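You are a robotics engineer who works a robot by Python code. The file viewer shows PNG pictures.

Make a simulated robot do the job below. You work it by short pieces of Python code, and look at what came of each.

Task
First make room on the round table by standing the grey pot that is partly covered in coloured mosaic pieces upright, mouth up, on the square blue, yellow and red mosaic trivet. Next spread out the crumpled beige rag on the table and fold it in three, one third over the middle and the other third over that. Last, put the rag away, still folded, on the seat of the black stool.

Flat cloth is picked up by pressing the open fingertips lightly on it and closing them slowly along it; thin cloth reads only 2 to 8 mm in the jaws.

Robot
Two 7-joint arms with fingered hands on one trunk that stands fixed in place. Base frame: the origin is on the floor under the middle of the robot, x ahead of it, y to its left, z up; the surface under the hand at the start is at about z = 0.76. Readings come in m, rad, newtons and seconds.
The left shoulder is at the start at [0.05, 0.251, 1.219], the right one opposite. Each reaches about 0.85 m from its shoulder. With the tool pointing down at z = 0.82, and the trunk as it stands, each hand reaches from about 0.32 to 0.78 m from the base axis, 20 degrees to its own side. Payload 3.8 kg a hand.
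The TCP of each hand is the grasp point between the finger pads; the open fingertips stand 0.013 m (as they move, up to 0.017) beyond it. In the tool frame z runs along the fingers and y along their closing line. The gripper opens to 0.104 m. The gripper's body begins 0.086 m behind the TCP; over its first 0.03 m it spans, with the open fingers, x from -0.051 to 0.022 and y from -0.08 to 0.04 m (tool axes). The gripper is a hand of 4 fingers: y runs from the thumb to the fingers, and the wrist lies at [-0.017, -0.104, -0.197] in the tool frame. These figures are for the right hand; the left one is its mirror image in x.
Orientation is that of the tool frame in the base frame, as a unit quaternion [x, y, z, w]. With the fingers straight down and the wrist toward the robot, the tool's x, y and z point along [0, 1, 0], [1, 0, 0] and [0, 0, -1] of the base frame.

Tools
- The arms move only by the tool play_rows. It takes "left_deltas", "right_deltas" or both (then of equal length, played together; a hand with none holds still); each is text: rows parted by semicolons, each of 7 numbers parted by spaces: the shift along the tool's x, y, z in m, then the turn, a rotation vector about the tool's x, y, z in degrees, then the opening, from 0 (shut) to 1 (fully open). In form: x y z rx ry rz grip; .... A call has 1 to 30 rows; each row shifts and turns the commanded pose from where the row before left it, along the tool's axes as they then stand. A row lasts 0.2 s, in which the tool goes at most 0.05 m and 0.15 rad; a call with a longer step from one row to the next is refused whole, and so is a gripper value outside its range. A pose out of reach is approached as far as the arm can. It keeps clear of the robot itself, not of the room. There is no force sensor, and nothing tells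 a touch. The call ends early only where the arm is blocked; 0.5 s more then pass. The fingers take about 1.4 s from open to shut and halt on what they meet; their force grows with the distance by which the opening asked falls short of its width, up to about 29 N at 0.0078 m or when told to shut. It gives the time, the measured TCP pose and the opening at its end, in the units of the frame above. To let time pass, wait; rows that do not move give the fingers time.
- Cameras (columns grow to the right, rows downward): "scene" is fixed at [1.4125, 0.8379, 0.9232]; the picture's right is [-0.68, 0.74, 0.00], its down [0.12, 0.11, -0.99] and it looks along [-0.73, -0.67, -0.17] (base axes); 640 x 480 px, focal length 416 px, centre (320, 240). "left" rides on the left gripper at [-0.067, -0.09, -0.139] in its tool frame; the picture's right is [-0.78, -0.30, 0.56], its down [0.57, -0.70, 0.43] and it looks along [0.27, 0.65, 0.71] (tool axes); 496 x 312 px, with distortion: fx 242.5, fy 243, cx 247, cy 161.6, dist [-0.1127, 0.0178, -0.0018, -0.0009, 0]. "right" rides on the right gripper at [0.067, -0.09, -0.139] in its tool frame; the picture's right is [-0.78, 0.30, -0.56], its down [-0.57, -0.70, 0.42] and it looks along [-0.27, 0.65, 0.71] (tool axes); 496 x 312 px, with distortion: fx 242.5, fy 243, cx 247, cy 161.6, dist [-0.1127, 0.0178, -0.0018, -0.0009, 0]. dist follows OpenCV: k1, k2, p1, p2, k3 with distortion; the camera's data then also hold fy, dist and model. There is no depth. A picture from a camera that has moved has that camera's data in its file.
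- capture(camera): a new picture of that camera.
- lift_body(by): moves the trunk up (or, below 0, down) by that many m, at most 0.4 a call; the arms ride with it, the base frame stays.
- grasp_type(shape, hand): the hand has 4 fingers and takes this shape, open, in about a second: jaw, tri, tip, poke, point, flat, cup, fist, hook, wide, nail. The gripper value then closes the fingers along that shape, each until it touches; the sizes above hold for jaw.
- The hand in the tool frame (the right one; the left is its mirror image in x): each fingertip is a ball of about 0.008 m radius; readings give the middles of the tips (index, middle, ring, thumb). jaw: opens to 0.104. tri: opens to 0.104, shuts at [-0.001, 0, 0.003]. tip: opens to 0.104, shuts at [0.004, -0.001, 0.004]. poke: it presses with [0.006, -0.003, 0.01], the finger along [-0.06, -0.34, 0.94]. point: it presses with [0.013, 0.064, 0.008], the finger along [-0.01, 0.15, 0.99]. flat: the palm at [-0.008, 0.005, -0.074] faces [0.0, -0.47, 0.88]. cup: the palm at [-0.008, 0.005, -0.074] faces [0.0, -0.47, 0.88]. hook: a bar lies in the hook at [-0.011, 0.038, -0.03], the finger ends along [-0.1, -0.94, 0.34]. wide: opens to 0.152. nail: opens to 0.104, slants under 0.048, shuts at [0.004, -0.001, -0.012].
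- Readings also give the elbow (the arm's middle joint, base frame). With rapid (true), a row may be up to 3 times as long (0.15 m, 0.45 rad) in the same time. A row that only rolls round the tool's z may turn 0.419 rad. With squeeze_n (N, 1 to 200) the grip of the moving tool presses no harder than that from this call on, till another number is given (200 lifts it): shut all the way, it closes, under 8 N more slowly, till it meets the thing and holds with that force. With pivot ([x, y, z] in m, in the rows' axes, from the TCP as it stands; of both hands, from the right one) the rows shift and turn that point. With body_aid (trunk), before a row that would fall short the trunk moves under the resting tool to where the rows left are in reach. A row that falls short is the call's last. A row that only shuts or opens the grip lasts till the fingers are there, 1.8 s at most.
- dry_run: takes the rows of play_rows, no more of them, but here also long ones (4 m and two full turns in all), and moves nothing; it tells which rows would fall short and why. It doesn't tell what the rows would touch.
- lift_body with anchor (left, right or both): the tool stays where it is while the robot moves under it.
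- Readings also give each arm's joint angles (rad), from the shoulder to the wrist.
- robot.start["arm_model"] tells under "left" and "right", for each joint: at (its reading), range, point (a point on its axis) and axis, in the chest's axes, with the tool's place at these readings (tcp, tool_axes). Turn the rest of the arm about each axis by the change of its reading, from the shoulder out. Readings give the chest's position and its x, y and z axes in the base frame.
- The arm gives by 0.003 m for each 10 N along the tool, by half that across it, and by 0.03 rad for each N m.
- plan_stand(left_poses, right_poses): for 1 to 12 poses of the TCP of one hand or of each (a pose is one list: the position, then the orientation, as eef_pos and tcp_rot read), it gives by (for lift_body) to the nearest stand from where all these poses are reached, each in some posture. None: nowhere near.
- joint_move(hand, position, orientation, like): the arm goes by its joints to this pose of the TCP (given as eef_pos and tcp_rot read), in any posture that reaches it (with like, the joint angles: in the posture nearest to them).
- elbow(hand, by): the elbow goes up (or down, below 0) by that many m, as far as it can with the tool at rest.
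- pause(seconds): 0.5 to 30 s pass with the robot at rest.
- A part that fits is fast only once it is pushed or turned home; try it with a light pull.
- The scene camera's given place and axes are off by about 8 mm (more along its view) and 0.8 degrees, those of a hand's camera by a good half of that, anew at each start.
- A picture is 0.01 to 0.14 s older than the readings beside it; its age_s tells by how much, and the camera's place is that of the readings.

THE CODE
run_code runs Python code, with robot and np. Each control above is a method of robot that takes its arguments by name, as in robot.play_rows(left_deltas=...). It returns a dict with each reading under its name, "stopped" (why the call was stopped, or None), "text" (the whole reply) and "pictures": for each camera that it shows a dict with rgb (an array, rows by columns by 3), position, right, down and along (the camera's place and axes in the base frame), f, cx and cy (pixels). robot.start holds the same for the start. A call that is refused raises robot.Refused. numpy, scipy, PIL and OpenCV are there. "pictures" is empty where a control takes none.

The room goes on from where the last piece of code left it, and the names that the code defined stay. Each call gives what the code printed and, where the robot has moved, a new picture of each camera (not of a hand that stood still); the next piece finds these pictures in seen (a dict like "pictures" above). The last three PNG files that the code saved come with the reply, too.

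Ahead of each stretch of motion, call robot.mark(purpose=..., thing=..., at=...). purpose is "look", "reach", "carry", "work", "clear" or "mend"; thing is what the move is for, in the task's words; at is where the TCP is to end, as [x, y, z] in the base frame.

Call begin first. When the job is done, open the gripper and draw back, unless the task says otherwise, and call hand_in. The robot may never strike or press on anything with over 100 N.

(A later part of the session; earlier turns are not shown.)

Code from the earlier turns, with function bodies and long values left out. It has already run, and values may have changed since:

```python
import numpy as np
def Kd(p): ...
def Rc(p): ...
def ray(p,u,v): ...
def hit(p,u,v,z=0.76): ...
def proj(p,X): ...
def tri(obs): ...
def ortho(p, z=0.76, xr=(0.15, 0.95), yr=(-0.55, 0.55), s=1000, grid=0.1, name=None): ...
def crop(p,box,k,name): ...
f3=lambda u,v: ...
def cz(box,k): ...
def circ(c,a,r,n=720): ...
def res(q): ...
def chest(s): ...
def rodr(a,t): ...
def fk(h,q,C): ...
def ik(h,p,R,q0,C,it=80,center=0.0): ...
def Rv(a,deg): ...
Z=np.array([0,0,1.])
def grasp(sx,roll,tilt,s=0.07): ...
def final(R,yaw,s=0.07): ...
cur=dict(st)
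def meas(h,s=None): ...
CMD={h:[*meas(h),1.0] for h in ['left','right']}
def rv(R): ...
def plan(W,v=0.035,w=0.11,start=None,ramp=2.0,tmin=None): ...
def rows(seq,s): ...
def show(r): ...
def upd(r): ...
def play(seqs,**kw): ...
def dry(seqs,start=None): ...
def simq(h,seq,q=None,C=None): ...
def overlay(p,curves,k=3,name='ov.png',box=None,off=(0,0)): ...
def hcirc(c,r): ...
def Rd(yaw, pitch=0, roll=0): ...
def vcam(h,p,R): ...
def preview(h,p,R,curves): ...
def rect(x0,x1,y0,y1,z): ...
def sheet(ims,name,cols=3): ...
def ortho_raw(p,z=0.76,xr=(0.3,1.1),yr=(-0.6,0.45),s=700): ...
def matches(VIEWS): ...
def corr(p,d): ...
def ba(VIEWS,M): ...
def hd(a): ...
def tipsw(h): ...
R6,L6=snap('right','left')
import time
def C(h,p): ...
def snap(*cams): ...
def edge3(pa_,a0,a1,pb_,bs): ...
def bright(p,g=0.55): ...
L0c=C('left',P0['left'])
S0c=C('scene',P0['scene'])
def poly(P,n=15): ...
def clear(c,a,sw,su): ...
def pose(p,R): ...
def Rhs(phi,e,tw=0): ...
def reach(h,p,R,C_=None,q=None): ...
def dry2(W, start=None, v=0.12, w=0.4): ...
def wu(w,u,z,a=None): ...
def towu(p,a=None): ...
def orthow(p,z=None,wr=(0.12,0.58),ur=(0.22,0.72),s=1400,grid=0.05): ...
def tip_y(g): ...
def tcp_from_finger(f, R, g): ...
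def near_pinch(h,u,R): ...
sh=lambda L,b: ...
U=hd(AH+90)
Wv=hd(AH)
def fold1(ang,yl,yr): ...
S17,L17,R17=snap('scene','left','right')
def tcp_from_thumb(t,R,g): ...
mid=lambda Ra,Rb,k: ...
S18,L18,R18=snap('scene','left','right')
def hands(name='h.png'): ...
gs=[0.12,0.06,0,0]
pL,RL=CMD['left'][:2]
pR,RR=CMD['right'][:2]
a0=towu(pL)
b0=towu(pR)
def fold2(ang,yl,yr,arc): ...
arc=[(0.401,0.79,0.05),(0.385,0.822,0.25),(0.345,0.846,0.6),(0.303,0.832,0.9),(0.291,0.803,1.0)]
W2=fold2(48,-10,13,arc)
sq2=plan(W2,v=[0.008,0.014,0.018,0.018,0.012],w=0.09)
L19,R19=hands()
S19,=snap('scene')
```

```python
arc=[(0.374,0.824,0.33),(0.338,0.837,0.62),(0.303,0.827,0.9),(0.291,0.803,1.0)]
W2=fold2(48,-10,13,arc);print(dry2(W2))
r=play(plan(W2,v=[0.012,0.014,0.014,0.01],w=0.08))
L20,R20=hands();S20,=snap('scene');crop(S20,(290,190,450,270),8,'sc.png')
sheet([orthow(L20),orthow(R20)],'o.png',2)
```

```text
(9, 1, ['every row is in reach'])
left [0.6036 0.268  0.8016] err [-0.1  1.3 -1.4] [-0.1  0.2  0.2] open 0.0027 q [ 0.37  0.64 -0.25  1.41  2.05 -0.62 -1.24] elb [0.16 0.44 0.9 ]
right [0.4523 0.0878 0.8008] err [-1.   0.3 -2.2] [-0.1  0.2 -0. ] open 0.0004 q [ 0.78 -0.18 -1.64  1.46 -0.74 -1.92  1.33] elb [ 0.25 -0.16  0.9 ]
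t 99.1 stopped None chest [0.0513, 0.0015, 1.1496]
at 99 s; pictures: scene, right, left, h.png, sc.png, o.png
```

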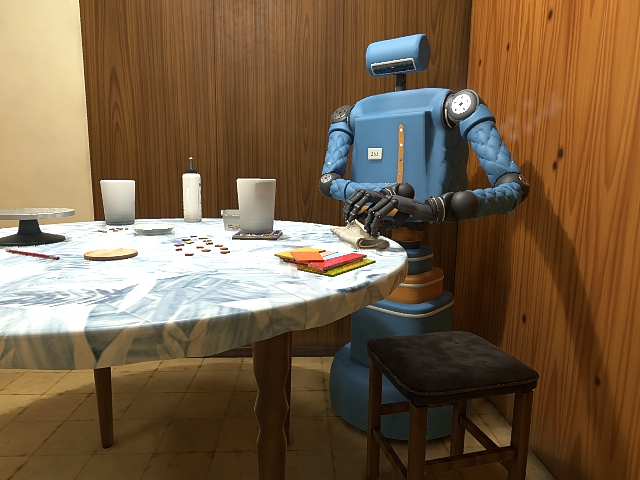

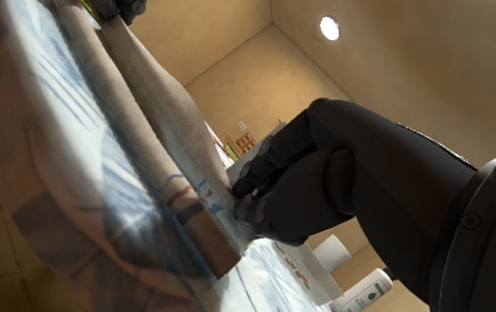

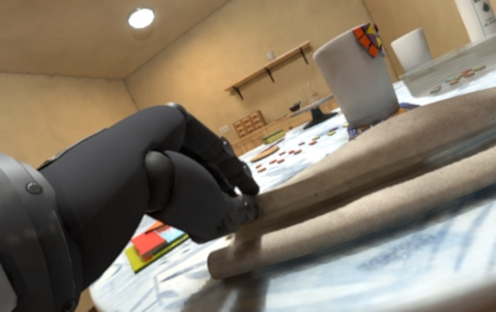

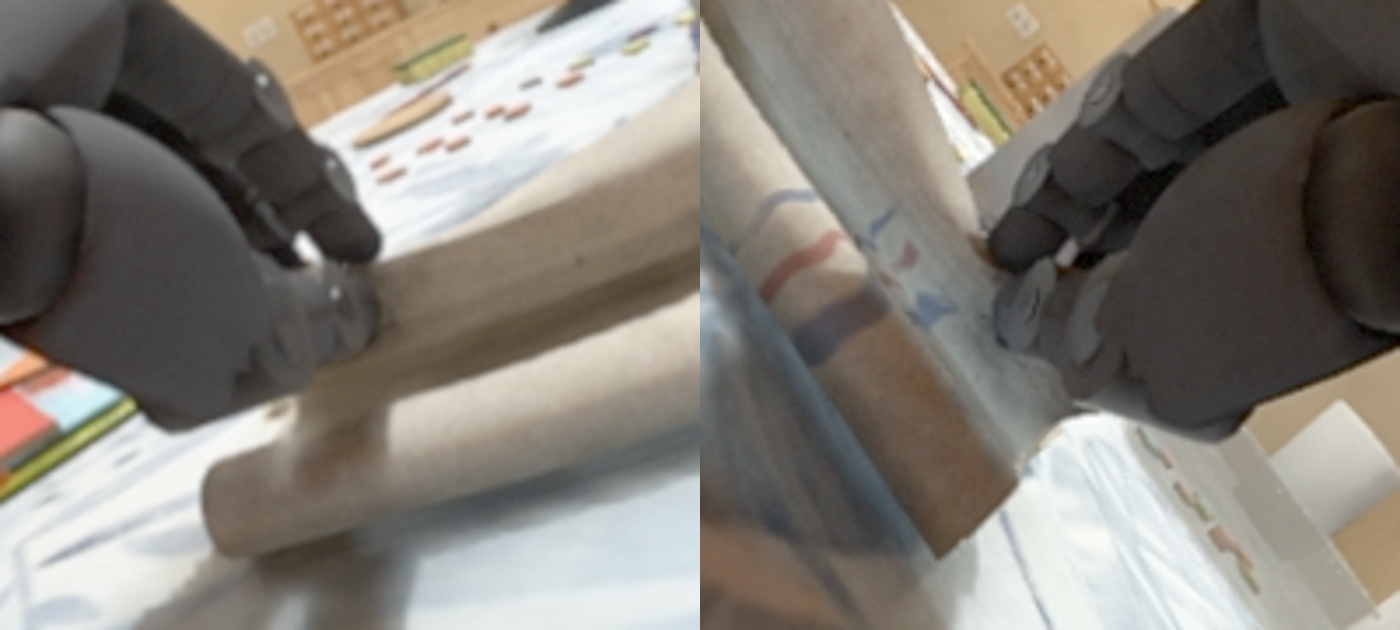

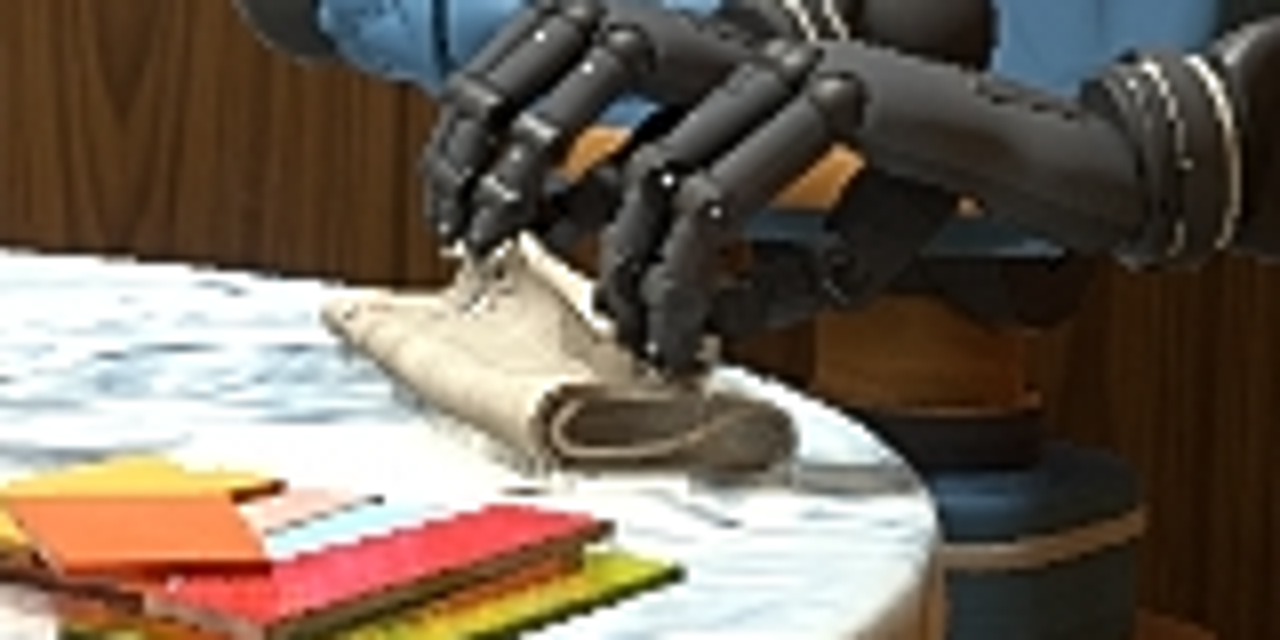

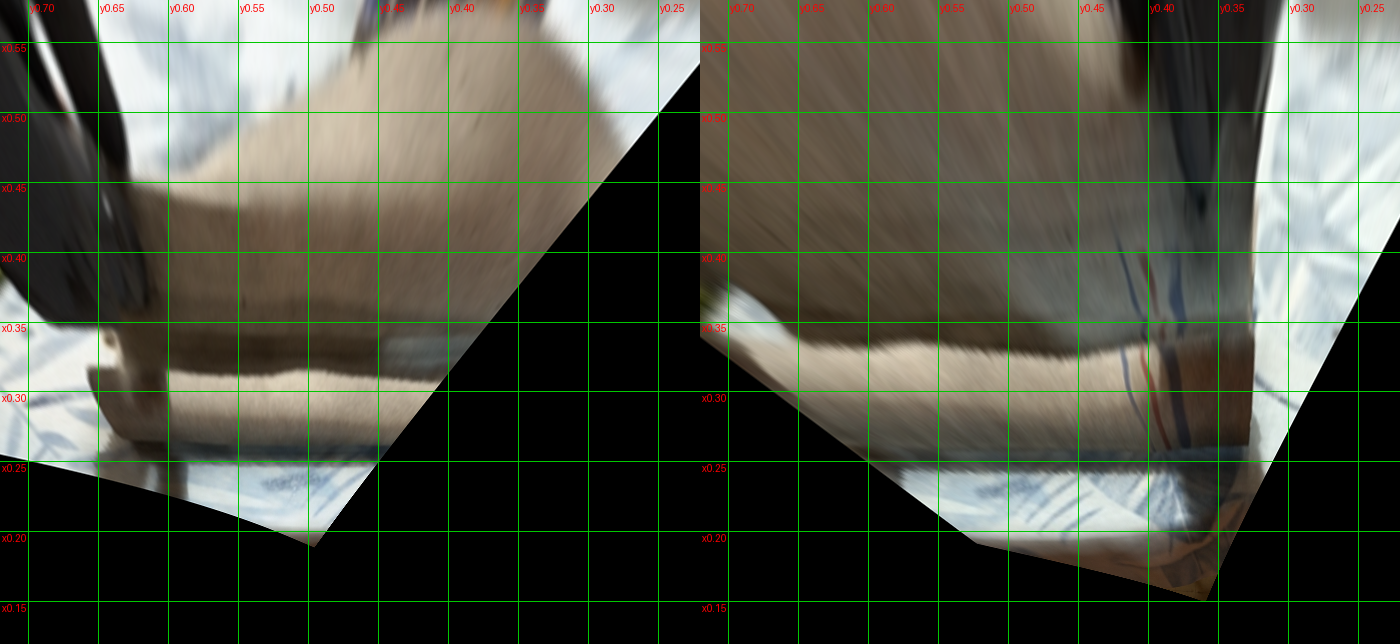

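```python
def hitu(p,uv,u0):
    r=ray(p,*uv);o=p['position'];return towu(o+r*(u0-o@U)/(r@U))
fs=cz((290,190),8)
for n,a in [('apex2',(535,430)),('apex1',(797,430)),('top2',(580,382)),('inner end',(578,408)),('pinch',(705,350))]: print(n,hitu(S20,fs(*a),0.63).round(3))
print('right apex2',hitu(S20,fs(320,315),0.33).round(3))
print(towu(meas('left')[0]),towu(meas('right')[0]))
fs=cz((270,190),8)
for n,a in [('apex1 before',(990,430)),('flap edge before',(690,440)),('far edge',(410,465))]: print(n,hitu(S18,fs(*a),0.628).round(3))
crop(S20,(345,225,400,258),22,'sc.png')
```

```text
apex2 [0.335 0.63  0.774]
apex1 [0.257 0.63  0.773]
top2 [0.322 0.63  0.788]
inner end [0.323 0.63  0.781]
pinch [0.286 0.63  0.797]
right apex2 [0.351 0.33  0.77 ]
[0.29011735 0.59328651 0.8016    ] [0.29004515 0.35799154 0.8008    ]
apex1 before [0.247 0.628 0.773]
flap edge before [0.336 0.628 0.771]
far edge [0.418 0.628 0.765]
at 99 s; pictures: sc.png
```

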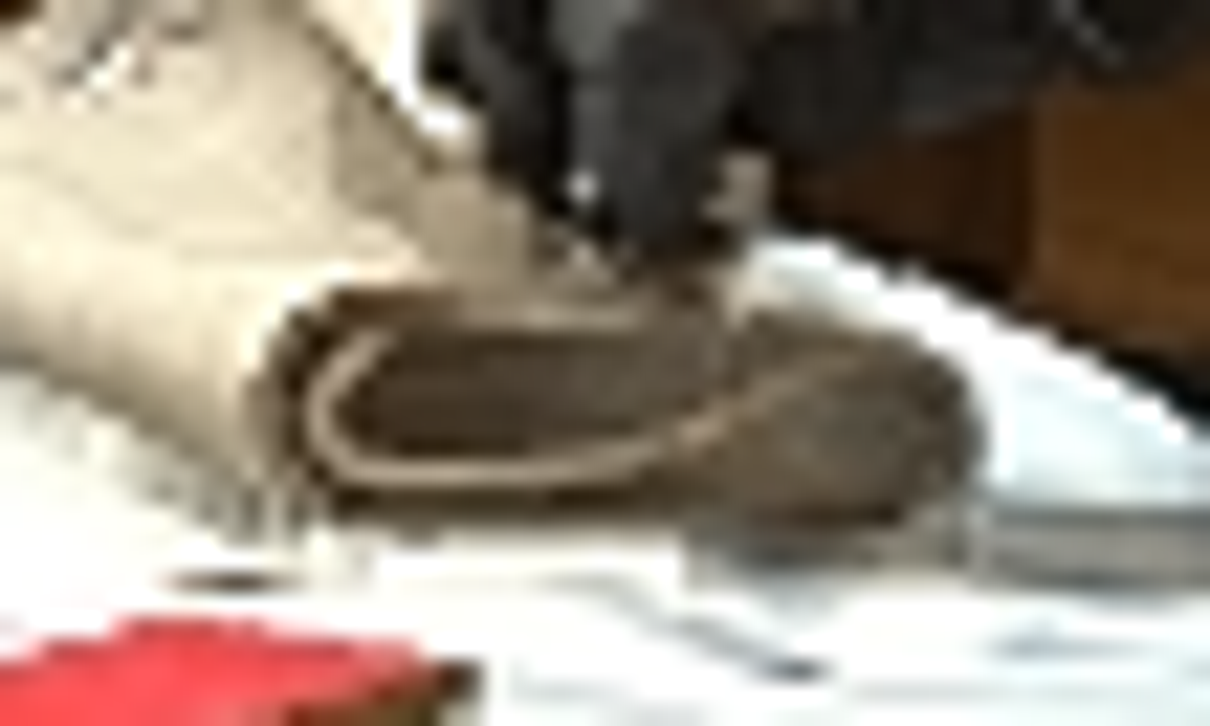

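```python
pL,RL=CMD['left'][:2];pR,RR=CMD['right'][:2]
robot.mark(purpose='work',thing='lay the far third of the beige rag down',at=(pL+Wv*0.013).round(3).tolist())
sA=plan({'left':[(pL+Wv*0.013-Z*0.002,RL,0)],'right':[(pR-Wv*0.001-Z*0.002,RR,0)]},v=0.006,ramp=1)
r=play(sA)
S21,=snap('scene');crop(S21,(345,225,400,258),22,'sc1.png')
pL,RL=CMD['left'][:2];pR,RR=CMD['right'][:2]
thL=pL+RL@[0,-tip_y(0),0.003];thR=pR+RR@[0,-tip_y(0),0.003]
RLo=Rd(-38,28);RRo=Rd(8,25)
op=[(0.08,0),(0.17,0.002),(0.26,0.006)]
sq={'left':[(tcp_from_thumb(thL-Wv*d,RL,g),RL,g) for g,d in op],'right':[(tcp_from_thumb(thR-Wv*d,RR,g),RR,g) for g,d in op]}
s0={h:list(sq[h][-1]) for h in sq}
RLm,RRm=mid(RL,RLo,0.7),mid(RR,RRo,0.7)
Rrest=(np.array([0.45,-0.10,0.90]),Rd(38,8))
W={'left':[(tcp_from_thumb(wu(0.245,0.593,0.803),RLm,0.4),RLm,0.4),(wu(0.245,0.56,0.85),RLo,0.5),(wu(0.25,0.46,0.865),Rd(-42,22),0.6)],
   'right':[(tcp_from_thumb(wu(0.243,0.342,0.803),RRm,0.4),RRm,0.4),(wu(0.26,0.325,0.85),RRo,0.5),(*Rrest,0.7)]}
s2=plan(W,v=[0.012,0.022,0.035],start=s0);sq={h:sq[h]+s2[h] for h in sq}
d=dry(sq);simq('left',sq['left'])
```

```text
left [0.6136 0.2589 0.7993] err [-0.1  0.5 -1.7] [0.  0.3 0.3] open 0.0027 q [ 0.41  0.61 -0.27  1.38  2.03 -0.62 -1.24] elb [0.17 0.43 0.9 ]
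right [0.4524 0.0884 0.7988] err [-0.1  0.3 -2.2] [-0.1  0.2 -0. ] open 0.0004 q [ 0.71 -0.18 -1.58  1.45 -0.83 -1.87  1.29] elb [ 0.24 -0.17  0.89]
t 100.2 stopped None chest [0.0513, 0.0015, 1.1498]
right hand would fall short: row 9, 10, 11, 12, 13, 14, 15, 16 (row 9: the arm would meet the robot's body; short by 0.007 m and 0.017 rad; another posture of the arm reaches the last pose; with body_aid the robot looks for a place from which the rows are in reach)
left fingertips at the last pose, as now bent (base frame): [[0.491, 0.177, 0.863], [0.503, 0.193, 0.863], [0.511, 0.211, 0.865], [0.484, 0.193, 0.86]]
right fingertips at the last pose, as now bent (base frame): [[0.454, -0.087, 0.896], [0.465, -0.103, 0.895], [0.47, -0.123, 0.898], [0.447, -0.101, 0.897]]
left maxerr 0.0000 minmargin 0.34 maxstep 0.24 elbowz 0.90 wristz 0.87 [ 0.43  0.99 -0.54  2.17  0.93 -0.71  0.1 ]
at 100 s; pictures: scene, left, sc1.png
```

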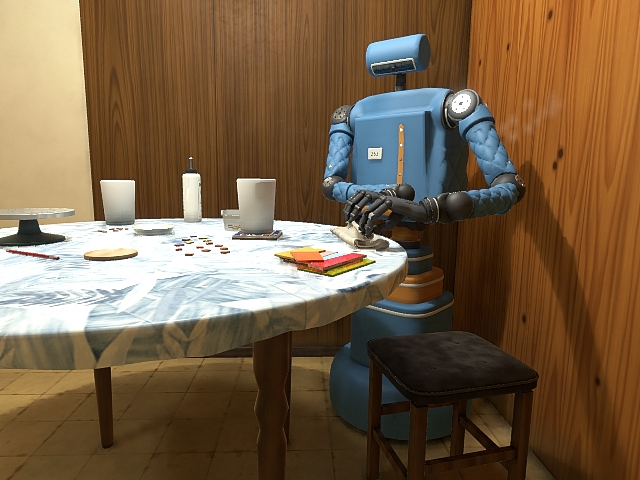

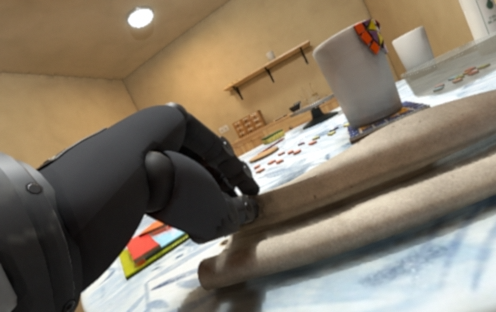

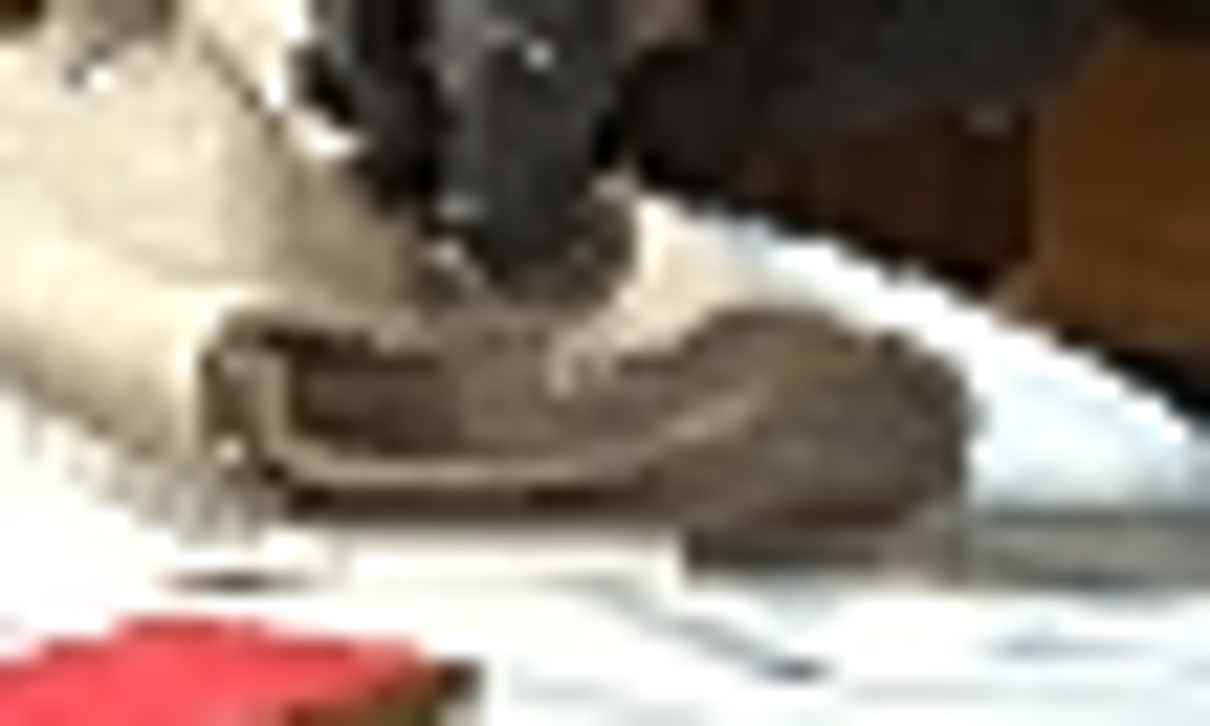

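```python
sqo={'left':[(tcp_from_thumb(thL-Wv*d,RL,g),RL,g) for g,d in op],'right':[(tcp_from_thumb(thR-Wv*d,RR,g),RR,g) for g,d in op]}
best=None
for y1,p1,y2,p2,u2,rest in [(15,28,28,18,0.29,(0.47,-0.10,0.90)),(15,28,30,15,0.30,(0.49,-0.10,0.89)),(20,25,35,10,0.30,(0.49,-0.12,0.88))]:
    RRm=Rd(y1,p1)
    W={'left':[(tcp_from_thumb(wu(0.25,0.593,0.803),RLm,0.4),RLm,0.4),(wu(0.25,0.57,0.85),RLo,0.5),(wu(0.265,0.46,0.865),Rd(-42,18),0.6)],
       'right':[(tcp_from_thumb(wu(0.255,0.325,0.802),RRm,0.4),RRm,0.4),(wu(0.30,u2,0.85),Rd(y2,p2),0.5),(np.array(rest),Rd(45,8),0.7)]}
    s2=plan(W,v=[0.012,0.022,0.035],start=s0);sq={h:sqo[h]+s2[h] for h in sqo}
    d=robot.dry_run(**{h+'_deltas':rows(s,CMD[h]) for h,s in sq.items()});print(len(sq['left']),d['text'].split('\n')[0])
    if best is None and d['text'].startswith('every'): best=sq
```

```text
18 every row is in reach
18 every row is in reach
19 every row is in reach
at 100 s; pictures: scene
```

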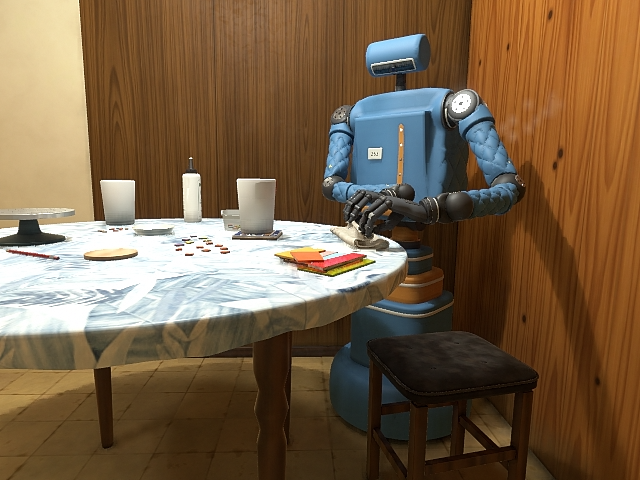

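```python
robot.mark(purpose='clear',thing='folded beige rag',at=[0.47,-0.10,0.90])
r=play(best);time.sleep(1)
S22,L22,R22=snap('scene','left','right');crop(S22,(315,210,405,262),14,'sc.png')
sheet([orthow(L22,z=0.775),orthow(R22,z=0.775)],'o.png',2)
crop(bright(R22,0.8),(60,0,300,200),5,'rc.png')
def wall(p): return 0.68*p[0]-0.735*p[1]+0.399
print(wall(cur['left_elbow']))
```

```text
left [0.4984 0.1839 0.8628] err [-0.3  1.9 -2.2] [0.1 0.1 0. ] open 0.0624 q [ 0.55  0.96 -0.62  2.15  0.91 -0.82  0.15] elb [0.17 0.5  0.98]
right [ 0.4706 -0.1003  0.8979] err [ 0.6 -0.3 -2.1] [-0.2 -0.1 -0. ] open 0.0718 q [ 1.07  0.83 -1.09  2.22  0.87 -1.1   0.51] elb [ 0.26 -0.47  1.02]
t 104.8 stopped None chest [0.0515, 0.0008, 1.1509]
0.14535450000000005
at 105 s; pictures: scene, right, left, sc.png, o.png, rc.png
```

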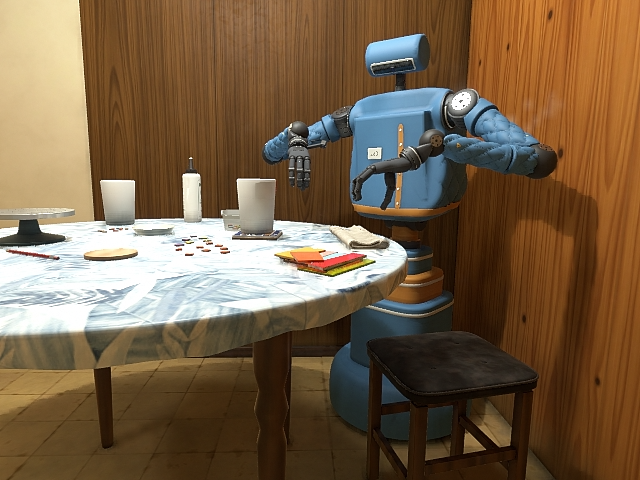

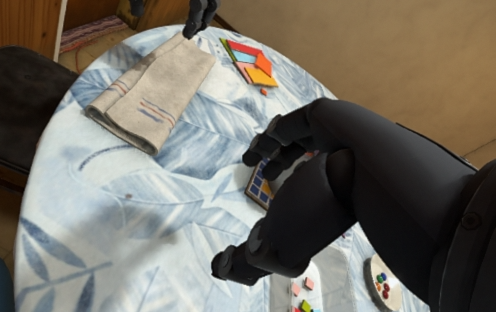

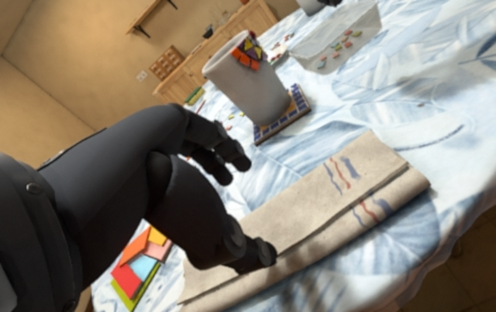

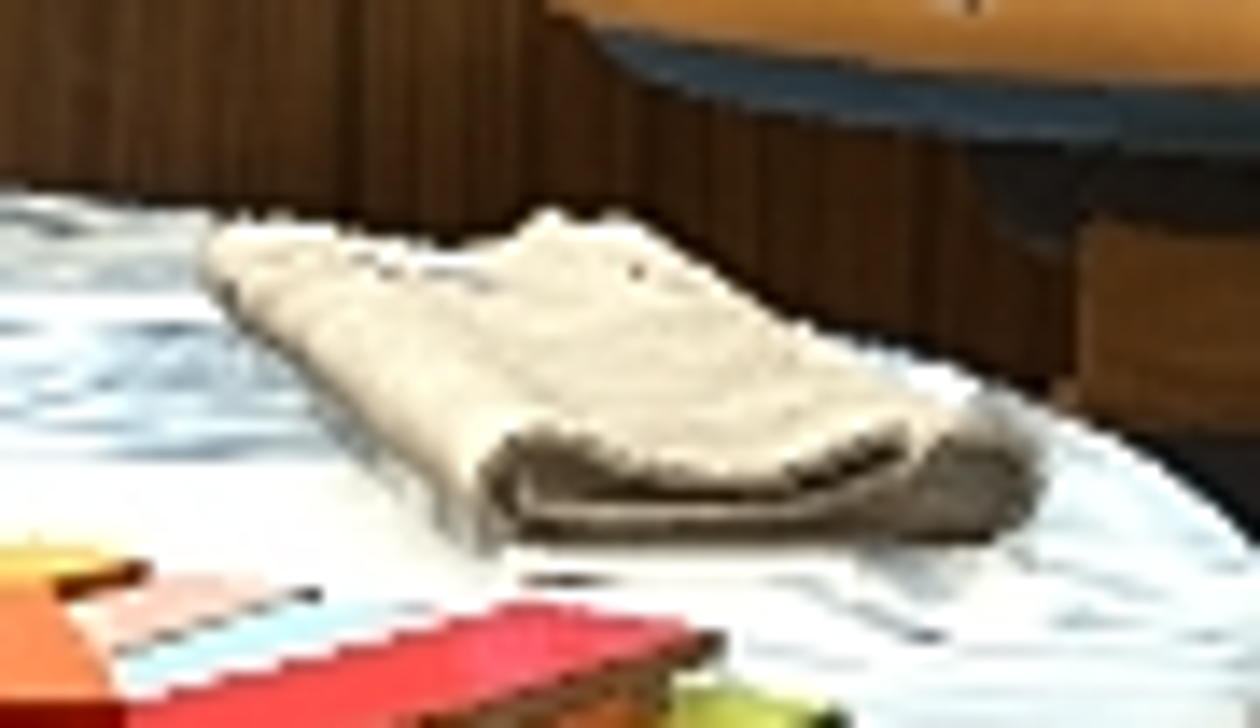

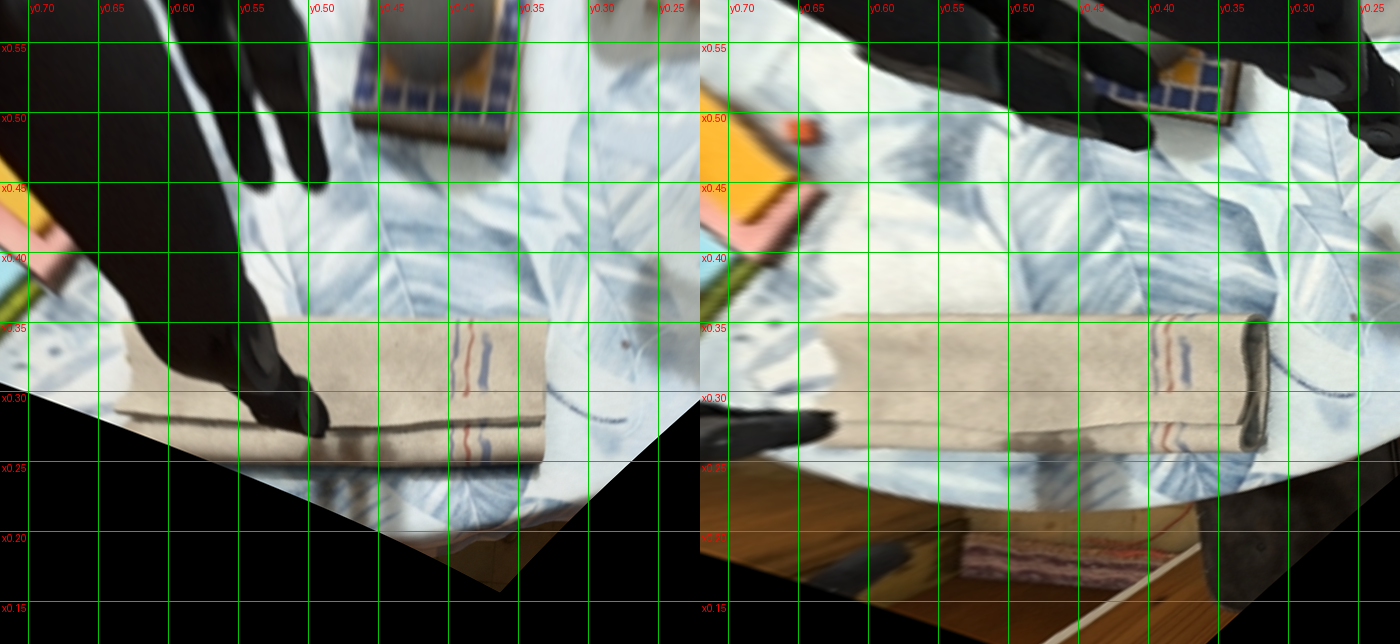

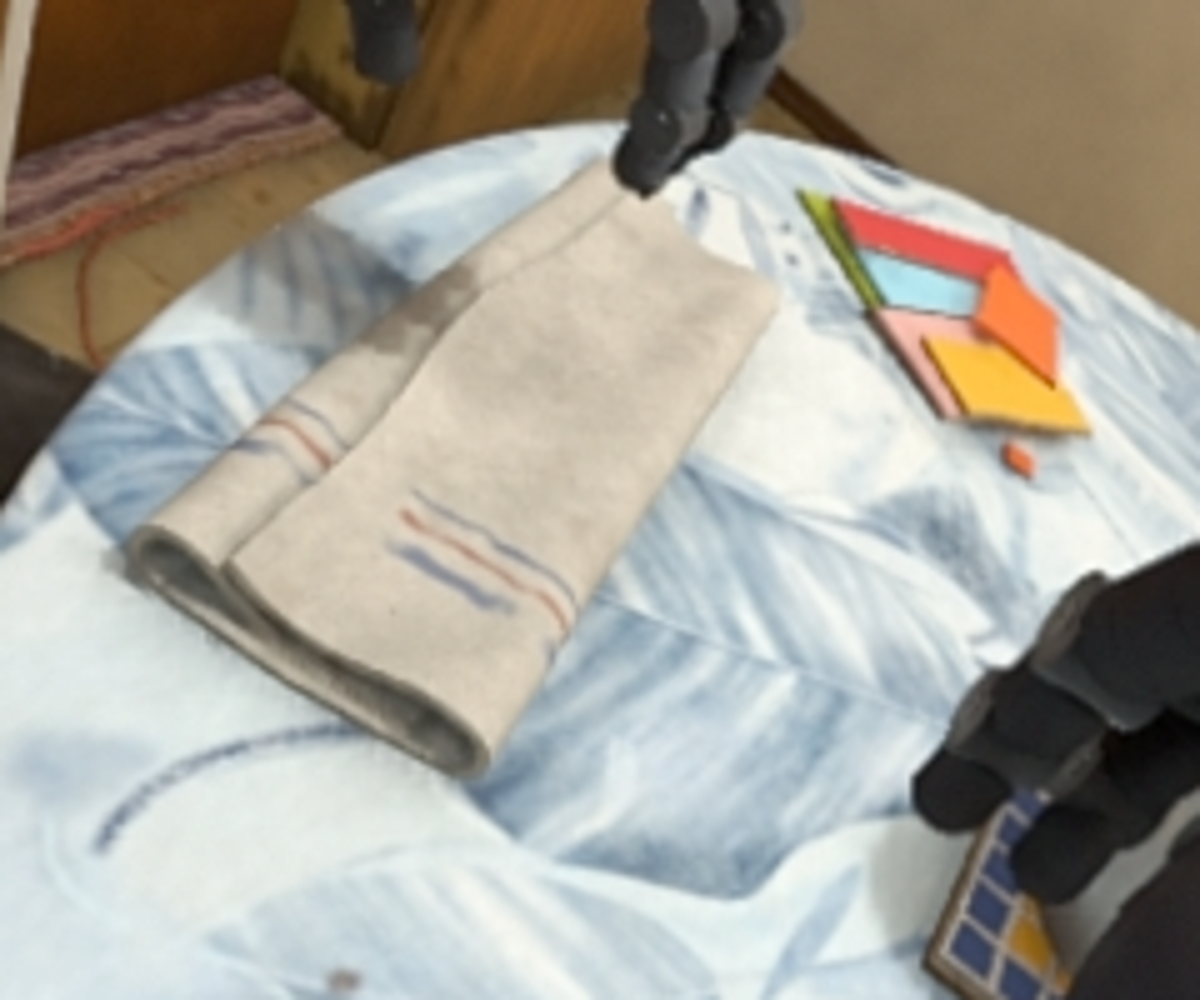

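```python
def Cat(by):
    c,R=chest(cur);return c+np.array([-0.27*by,0,by]),Rv([0,1,0],-41*by)@R
def simw(h,seq,q=None,C_=None,every=4):
    q=np.array(q if q is not None else cur[h+'_joint angles']);C_=C_ or chest(cur);o=[]
    for i,(p,R,g) in enumerate(seq):
        q2,e,mg,pts=ik(h,p,R,q,C_,center=0.01);o.append((e,mg,wall(pts[3]),wall(pts[5])));q=q2
        if every and (i%every==0 or i==len(seq)-1): print('  ',i,p.round(2),'e%.3f m%.2f'%(e,mg),'elb',pts[3].round(2),'wall %.2f'%wall(pts[3]),'wr',pts[5].round(2),'wall %.2f'%wall(pts[5]),q.round(1))
    o=np.array(o);print('maxerr %.4f minmargin %.2f elbow-wall %.3f wrist-wall %.3f'%(o[:,0].max(),o[:,1].min(),o[:,2].min(),o[:,3].min()));return q
# the stool again, from all pictures that show its buttons
ims=[ortho(bright(p,0.55),z=0.445,xr=(0.15,0.65),yr=(0.1,0.62),s=900,grid=0.05) for p in [S0c,L0c,C('right',R6) if False else R6,R17,L17,S22]]
sheet(ims,'st.png',3)
ZS=0.445
Rp=Rd(-30,22)
way=[(wu(0.26,0.366,0.80),Rd(-30,12),0.8),(wu(0.231,0.366,0.772),Rp,0),(wu(0.245,0.41,0.88),mid(Rp,Rhs(-40,-15),0.5),0),(wu(0.27,0.53,1.05),Rhs(-45,-15),0),(np.array([0.52,0.41,1.05]),Rhs(-70,-15),0),(np.array([0.525,0.40,0.735]),Rhs(-78,-15),0),
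 (np.array([0.42,0.38,0.63]),mid(Rhs(-78,-15),Rd(-50,28),0.4),0),(np.array([0.275,0.352,0.475]),Rd(-50,28),0)]
sq=plan({'left':way})
simw('left',sq['left']);print(dry2({'left':way}))
simw('left',sq['left'],C_=Cat(-0.08),every=8)
```

```text
0 [0.49 0.17 0.85] e0.000 m0.34 elb [0.17 0.49 0.96] wall 0.15 wr [0.38 0.28 1.01] wall 0.45 [ 0.5  0.9 -0.6  2.2  0.8 -0.9  0.2]
   4 [0.43 0.11 0.79] e0.000 m0.22 elb [0.14 0.44 0.9 ] wall 0.17 wr [0.31 0.2  0.96] wall 0.46 [ 0.3  0.7 -0.8  2.3  0.2 -1.1  0.5]
   8 [0.41 0.13 0.77] e0.000 m0.23 elb [0.09 0.46 0.91] wall 0.12 wr [0.28 0.23 0.92] wall 0.42 [ 0.1  0.8 -0.7  2.3  0.1 -0.8  0.6]
   12 [0.42 0.14 0.8 ] e0.000 m0.19 elb [0.05 0.46 0.9 ] wall 0.10 wr [0.27 0.25 0.92] wall 0.40 [-0.   0.7 -0.5  2.3 -0.  -0.7  0.8]
   16 [0.45 0.15 0.87] e0.000 m0.11 elb [0.03 0.42 0.87] wall 0.11 wr [0.27 0.26 0.95] wall 0.39 [-0.1  0.6 -0.3  2.4  0.1 -0.7  1.1]
   20 [0.51 0.18 0.98] e0.000 m0.06 elb [0.09 0.36 0.85] wall 0.19 wr [0.3  0.27 1.03] wall 0.41 [ 0.1  0.4 -0.1  2.5  0.2 -1.   1.4]
   24 [0.55 0.24 1.05] e0.000 m0.12 elb [0.15 0.36 0.86] wall 0.24 wr [0.34 0.31 1.08] wall 0.40 [ 0.3  0.3  0.1  2.4  0.3 -1.2  1.6]
   28 [0.52 0.4  1.05] e0.000 m0.63 elb [0.09 0.5  0.94] wall 0.10 wr [0.35 0.54 1.08] wall 0.24 [ 0.1  0.8  0.5  1.9  1.6 -1.   0.8]
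   32 [0.52 0.41 0.97] e0.000 m0.82 elb [0.1  0.47 0.92] wall 0.12 wr [0.37 0.56 1.01] wall 0.23 [ 0.1  0.7  0.4  1.7  1.8 -1.   0.4]
   36 [0.52 0.4  0.79] e0.000 m0.87 elb [0.12 0.42 0.88] wall 0.17 wr [0.38 0.57 0.83] wall 0.24 [ 0.2  0.5  0.3  1.2  1.8 -1.1 -0.2]
   40 [0.5  0.39 0.69] e0.000 m0.66 elb [0.16 0.41 0.88] wall 0.21 wr [0.36 0.57 0.73] wall 0.23 [ 0.4  0.5  0.3  0.7  1.9 -1.3 -0.7]
   44 [0.4  0.38 0.61] e0.000 m0.67 elb [0.1  0.4  0.86] wall 0.18 wr [0.29 0.55 0.69] wall 0.19 [ 0.2  0.4  0.3  0.8  1.8 -1.3 -1.3]
   48 [0.33 0.36 0.54] e0.000 m0.67 elb [0.08 0.38 0.85] wall 0.17 wr [0.23 0.53 0.64] wall 0.16 [ 0.1  0.4  0.3  0.7  1.8 -1.3 -1.9]
   52 [0.28 0.35 0.48] e0.000 m0.49 elb [0.07 0.37 0.85] wall 0.18 wr [0.17 0.5  0.6 ] wall 0.14 [ 0.   0.3  0.4  0.5  1.8 -1.3 -2.5]
maxerr 0.0000 minmargin 0.06 elbow-wall 0.097 wrist-wall 0.144
(53, 2, ['every row is in reach'])
   0 [0.49 0.17 0.85] e0.000 m0.17 elb [0.21 0.51 0.91] wall 0.17 wr [0.38 0.28 1.01] wall 0.45 [ 0.7  1.  -0.6  2.3  0.9 -1.1  0.3]
   8 [0.41 0.13 0.77] e0.007 m0.00 elb [0.11 0.46 0.82] wall 0.14 wr [0.28 0.23 0.91] wall 0.42 [ 0.2  0.7 -0.5  2.5  0.2 -1.   0.5]
   16 [0.45 0.15 0.87] e0.034 m0.00 elb [0.09 0.13 0.77] wall 0.36 wr [0.3  0.27 0.93] wall 0.40 [ 0.1 -0.4  0.3  2.5  0.5 -1.3 -0.1]
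   24 [0.55 0.24 1.05] e0.000 m0.02 elb [0.28 0.18 0.82] wall 0.46 wr [0.34 0.31 1.08] wall 0.40 [ 0.8 -0.2  0.4  2.5  0.2 -1.7  1. ]
   32 [0.52 0.41 0.97] e0.000 m0.26 elb [0.24 0.38 0.81] wall 0.28 wr [0.37 0.56 1.01] wall 0.23 [ 0.6  0.3  0.8  1.8  1.3 -1.7  0.6]
   40 [0.5  0.39 0.69] e0.000 m0.47 elb [0.16 0.36 0.77] wall 0.24 wr [0.36 0.57 0.73] wall 0.23 [ 0.3  0.3  0.8  1.2  1.4 -1.5 -0.3]
   48 [0.33 0.36 0.54] e0.000 m0.49 elb [0.04 0.33 0.76] wall 0.18 wr [0.23 0.53 0.64] wall 0.16 [-0.1  0.2  0.7  1.3  1.5 -1.5 -1.5]
   52 [0.28 0.35 0.48] e0.000 m0.56 elb [0.   0.32 0.76] wall 0.16 wr [0.17 0.5  0.6 ] wall 0.14 [-0.2  0.2  0.7  1.2  1.5 -1.4 -2.1]
maxerr 0.0375 minmargin 0.00 elbow-wall 0.135 wrist-wall 0.144
at 105 s; pictures: scene, st.png
```

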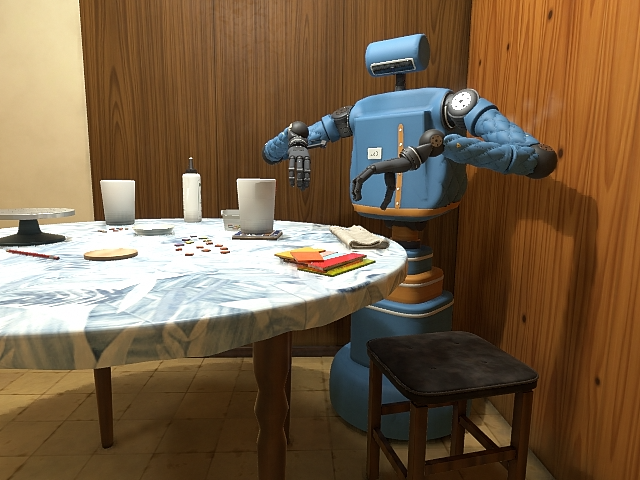

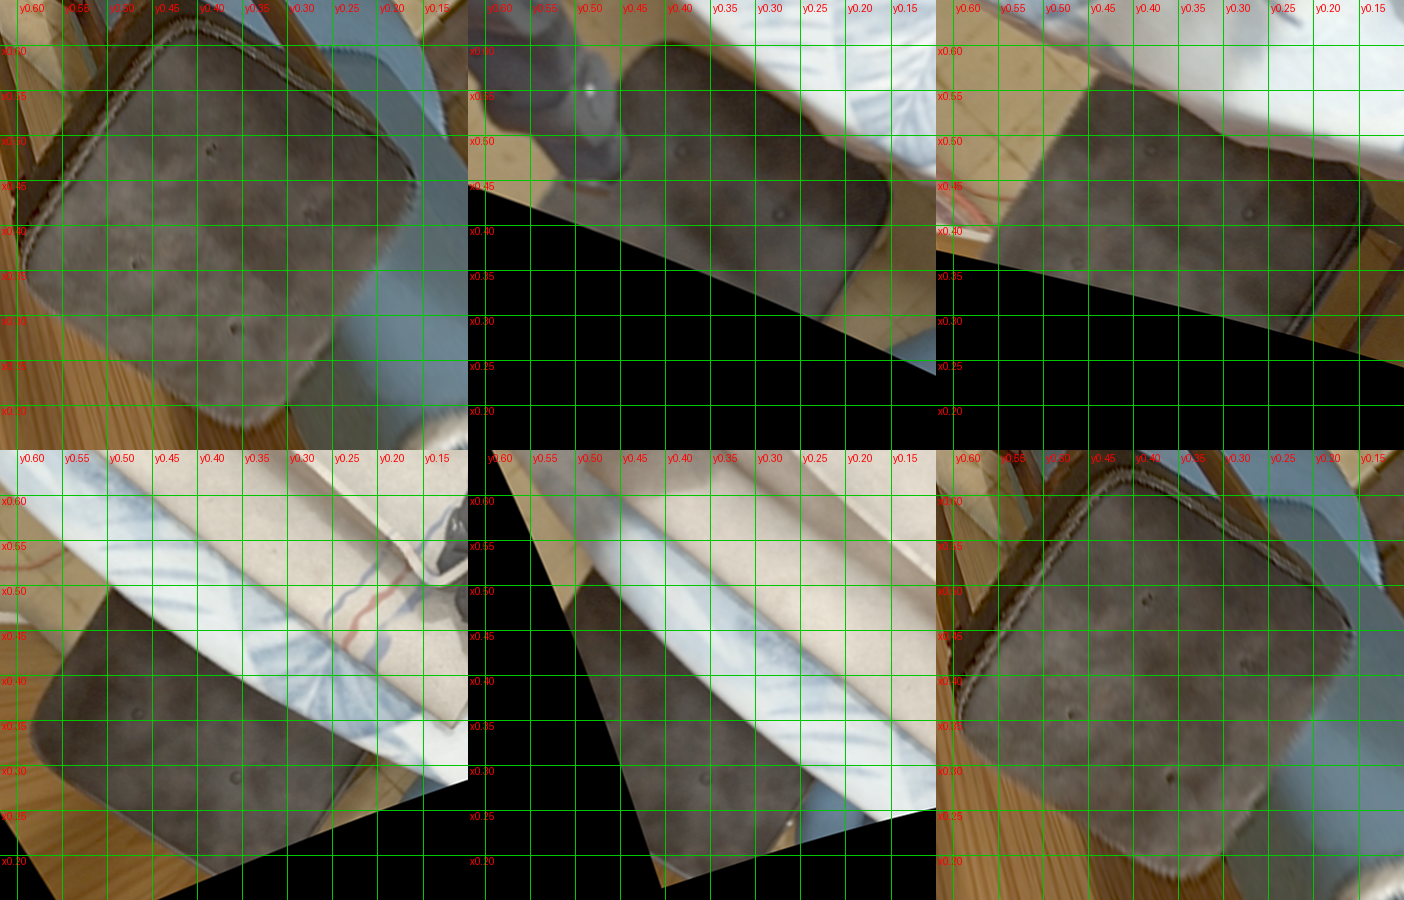

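```python
uF=0.368;zF=0.7745
def cp(w,g,p,z=zF): 
    R=Rd(-30,p);return (tcp_from_finger(wu(w,uF,z),R,g),R,g)
robot.mark(purpose='reach',thing='end of the folded beige rag',at=cp(0.313,0.92,10)[0].round(3).tolist())
way=[cp(0.312,0.92,10,0.815),cp(0.313,0.92,10)]
sq=plan({'left':way},v=[0.028,0.011]);simw('left',sq['left'],every=0)
r=play(sq);print(towu(tipsw('left')).round(4),wall(cur['left_elbow']))
R23,=snap('right');crop(bright(R23,0.8),(50,50,210,190),6,'rc0.png')
robot.mark(purpose='work',thing='pinch the end of the folded beige rag',at=cp(0.229,0,22)[0].round(3).tolist())
r=play({'left':[cp(0.308,0.875,10.4),cp(0.300,0.8,11),cp(0.292,0.72,12)]});print(towu(tipsw('left')).round(4))
R24,=snap('right');crop(bright(R24,0.8),(50,50,210,190),6,'rc1.png')
```

```text
maxerr 0.0000 minmargin 0.19 elbow-wall 0.152 wrist-wall 0.447
left [0.4266 0.107  0.7688] err [-1.5 -1.6  0.1] [-0.3 -0.5  0.1] open 0.094 q [ 0.34  0.66 -0.8   2.24  0.22 -1.1   0.55] elb [0.15 0.43 0.89]
right [ 0.47   -0.1011  0.899 ] err [ 0.  -1.1 -1. ] [-0.1 -0.1 -0. ] open 0.0718 q [ 1.07  0.83 -1.09  2.22  0.87 -1.1   0.51] elb [ 0.26 -0.47  1.02]
t 107.1 stopped None chest [0.0518, -0.0006, 1.1505]
[[0.314  0.3541 0.7747]
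 [0.3109 0.3769 0.7761]
 [0.3067 0.3997 0.7779]
 [0.2023 0.3473 0.7564]] 0.180365
left [0.422  0.1157 0.7684] err [ 1.  -1.1 -0.6] [-0.5 -0.6 -0.1] open 0.0769 q [ 0.29  0.71 -0.78  2.26  0.2  -1.03  0.56] elb [0.13 0.44 0.9 ]
right [ 0.4703 -0.1011  0.8988] err [ 0.3 -1.1 -1.2] [-0.1 -0.1 -0. ] open 0.0718 q [ 1.07  0.83 -1.09  2.22  0.87 -1.1   0.51] elb [ 0.26 -0.47  1.02]
t 108.2 stopped None chest [0.0522, -0.0006, 1.1504]
[[0.2964 0.357  0.7756]
 [0.2947 0.3781 0.7749]
 [0.2859 0.3997 0.7778]
 [0.2086 0.3524 0.7556]]
at 108 s; pictures: scene, left, rc0.png, rc1.png
```

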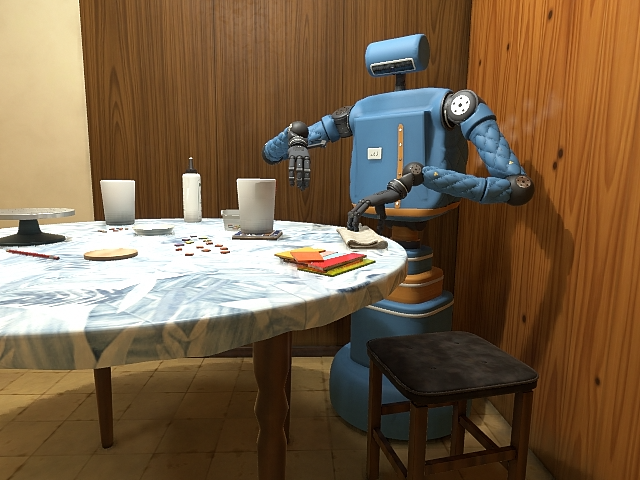

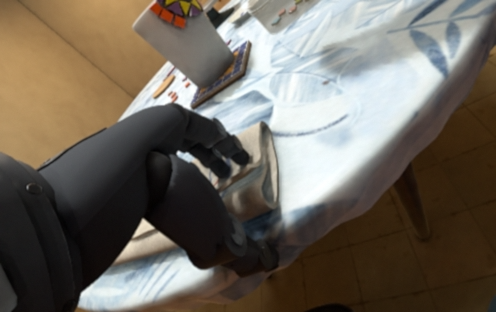

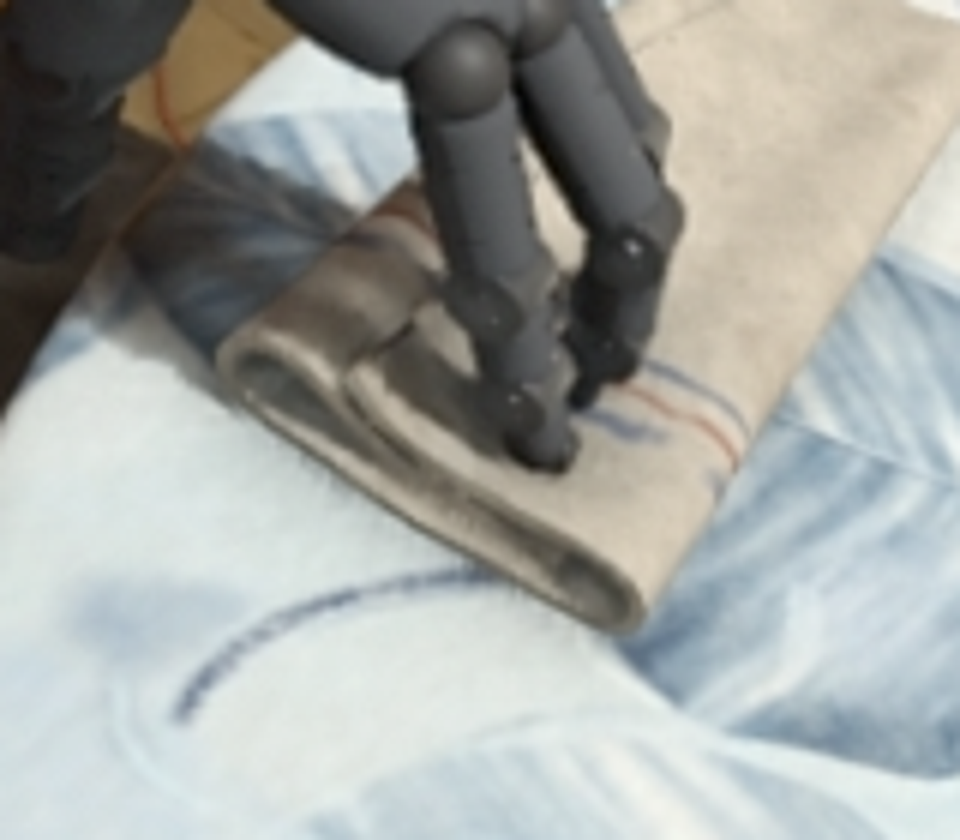

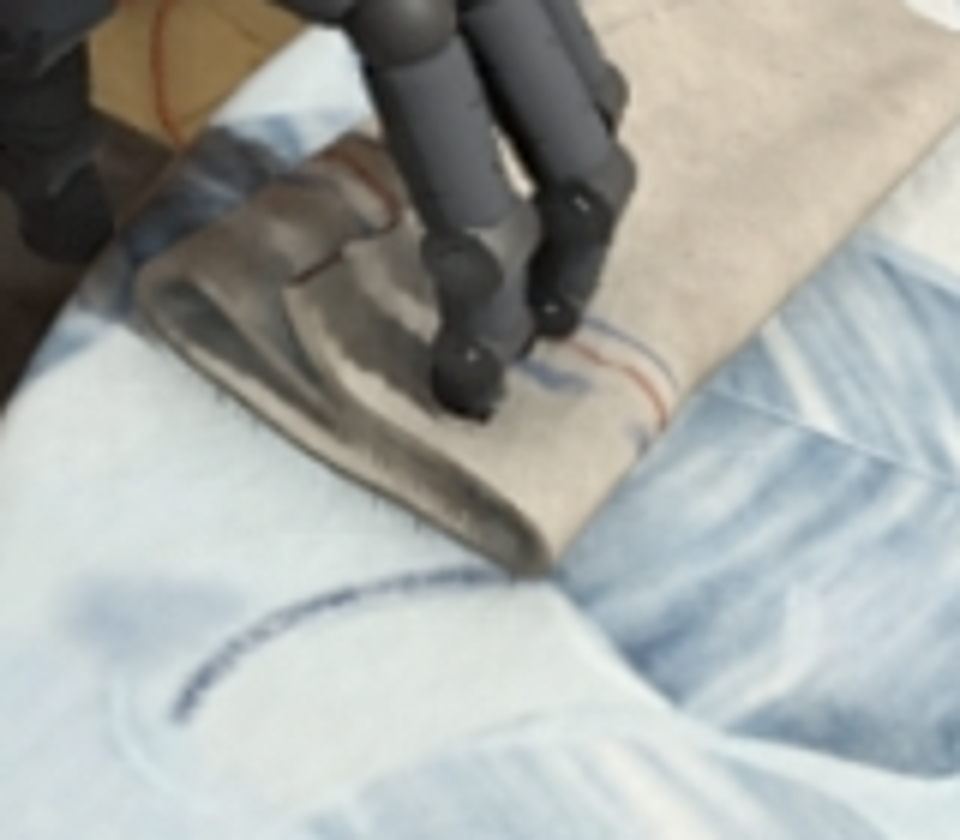

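```python
seq=[cp(0.283,0.64,13),cp(0.272,0.54,14.5),cp(0.260,0.43,16),cp(0.249,0.32,18),cp(0.239,0.21,20),cp(0.232,0.11,22)]
pE,RE,_=seq[-1];seq+=[(pE,RE,0.0),(pE,RE,0.0)]
r=play({'left':seq});print(towu(tipsw('left')).round(4),wall(cur['left_elbow']),cur['left_fingertips'])
R25,L25,S25=snap('right','left','scene');crop(bright(R25,0.7),(20,30,200,180),6,'rc1.png');crop(bright(L25,0.6),(150,110,370,290),5,'lc.png');crop(S25,(320,195,420,265),12,'sc.png')
```

```text
left [0.4024 0.1386 0.7739] err [ 0.4 -1.3  0.8] [-0.  -0.4 -0. ] open 0.0137 q [ 0.05  0.82 -0.67  2.33  0.   -0.75  0.65] elb [0.07 0.48 0.92]
right [ 0.4702 -0.101   0.8988] err [ 0.2 -1.  -1.2] [-0.1 -0.1 -0. ] open 0.0718 q [ 1.07  0.83 -1.09  2.22  0.87 -1.1   0.51] elb [ 0.26 -0.47  1.02]
t 110.8 stopped None chest [0.0518, -0.0005, 1.1505]
[[0.2359 0.3597 0.7775]
 [0.2299 0.3783 0.7754]
 [0.2239 0.3956 0.7778]
 [0.215  0.3631 0.7732]] 0.09952250000000001 [[-0.0079, 0.0158, 0.0026], [0.0114, 0.0125, 0.0035], [0.0295, 0.0107, 0.0003], [-0.001, -0.0043, -0.001]]
at 111 s; pictures: scene, left, rc1.png, lc.png, sc.png
```

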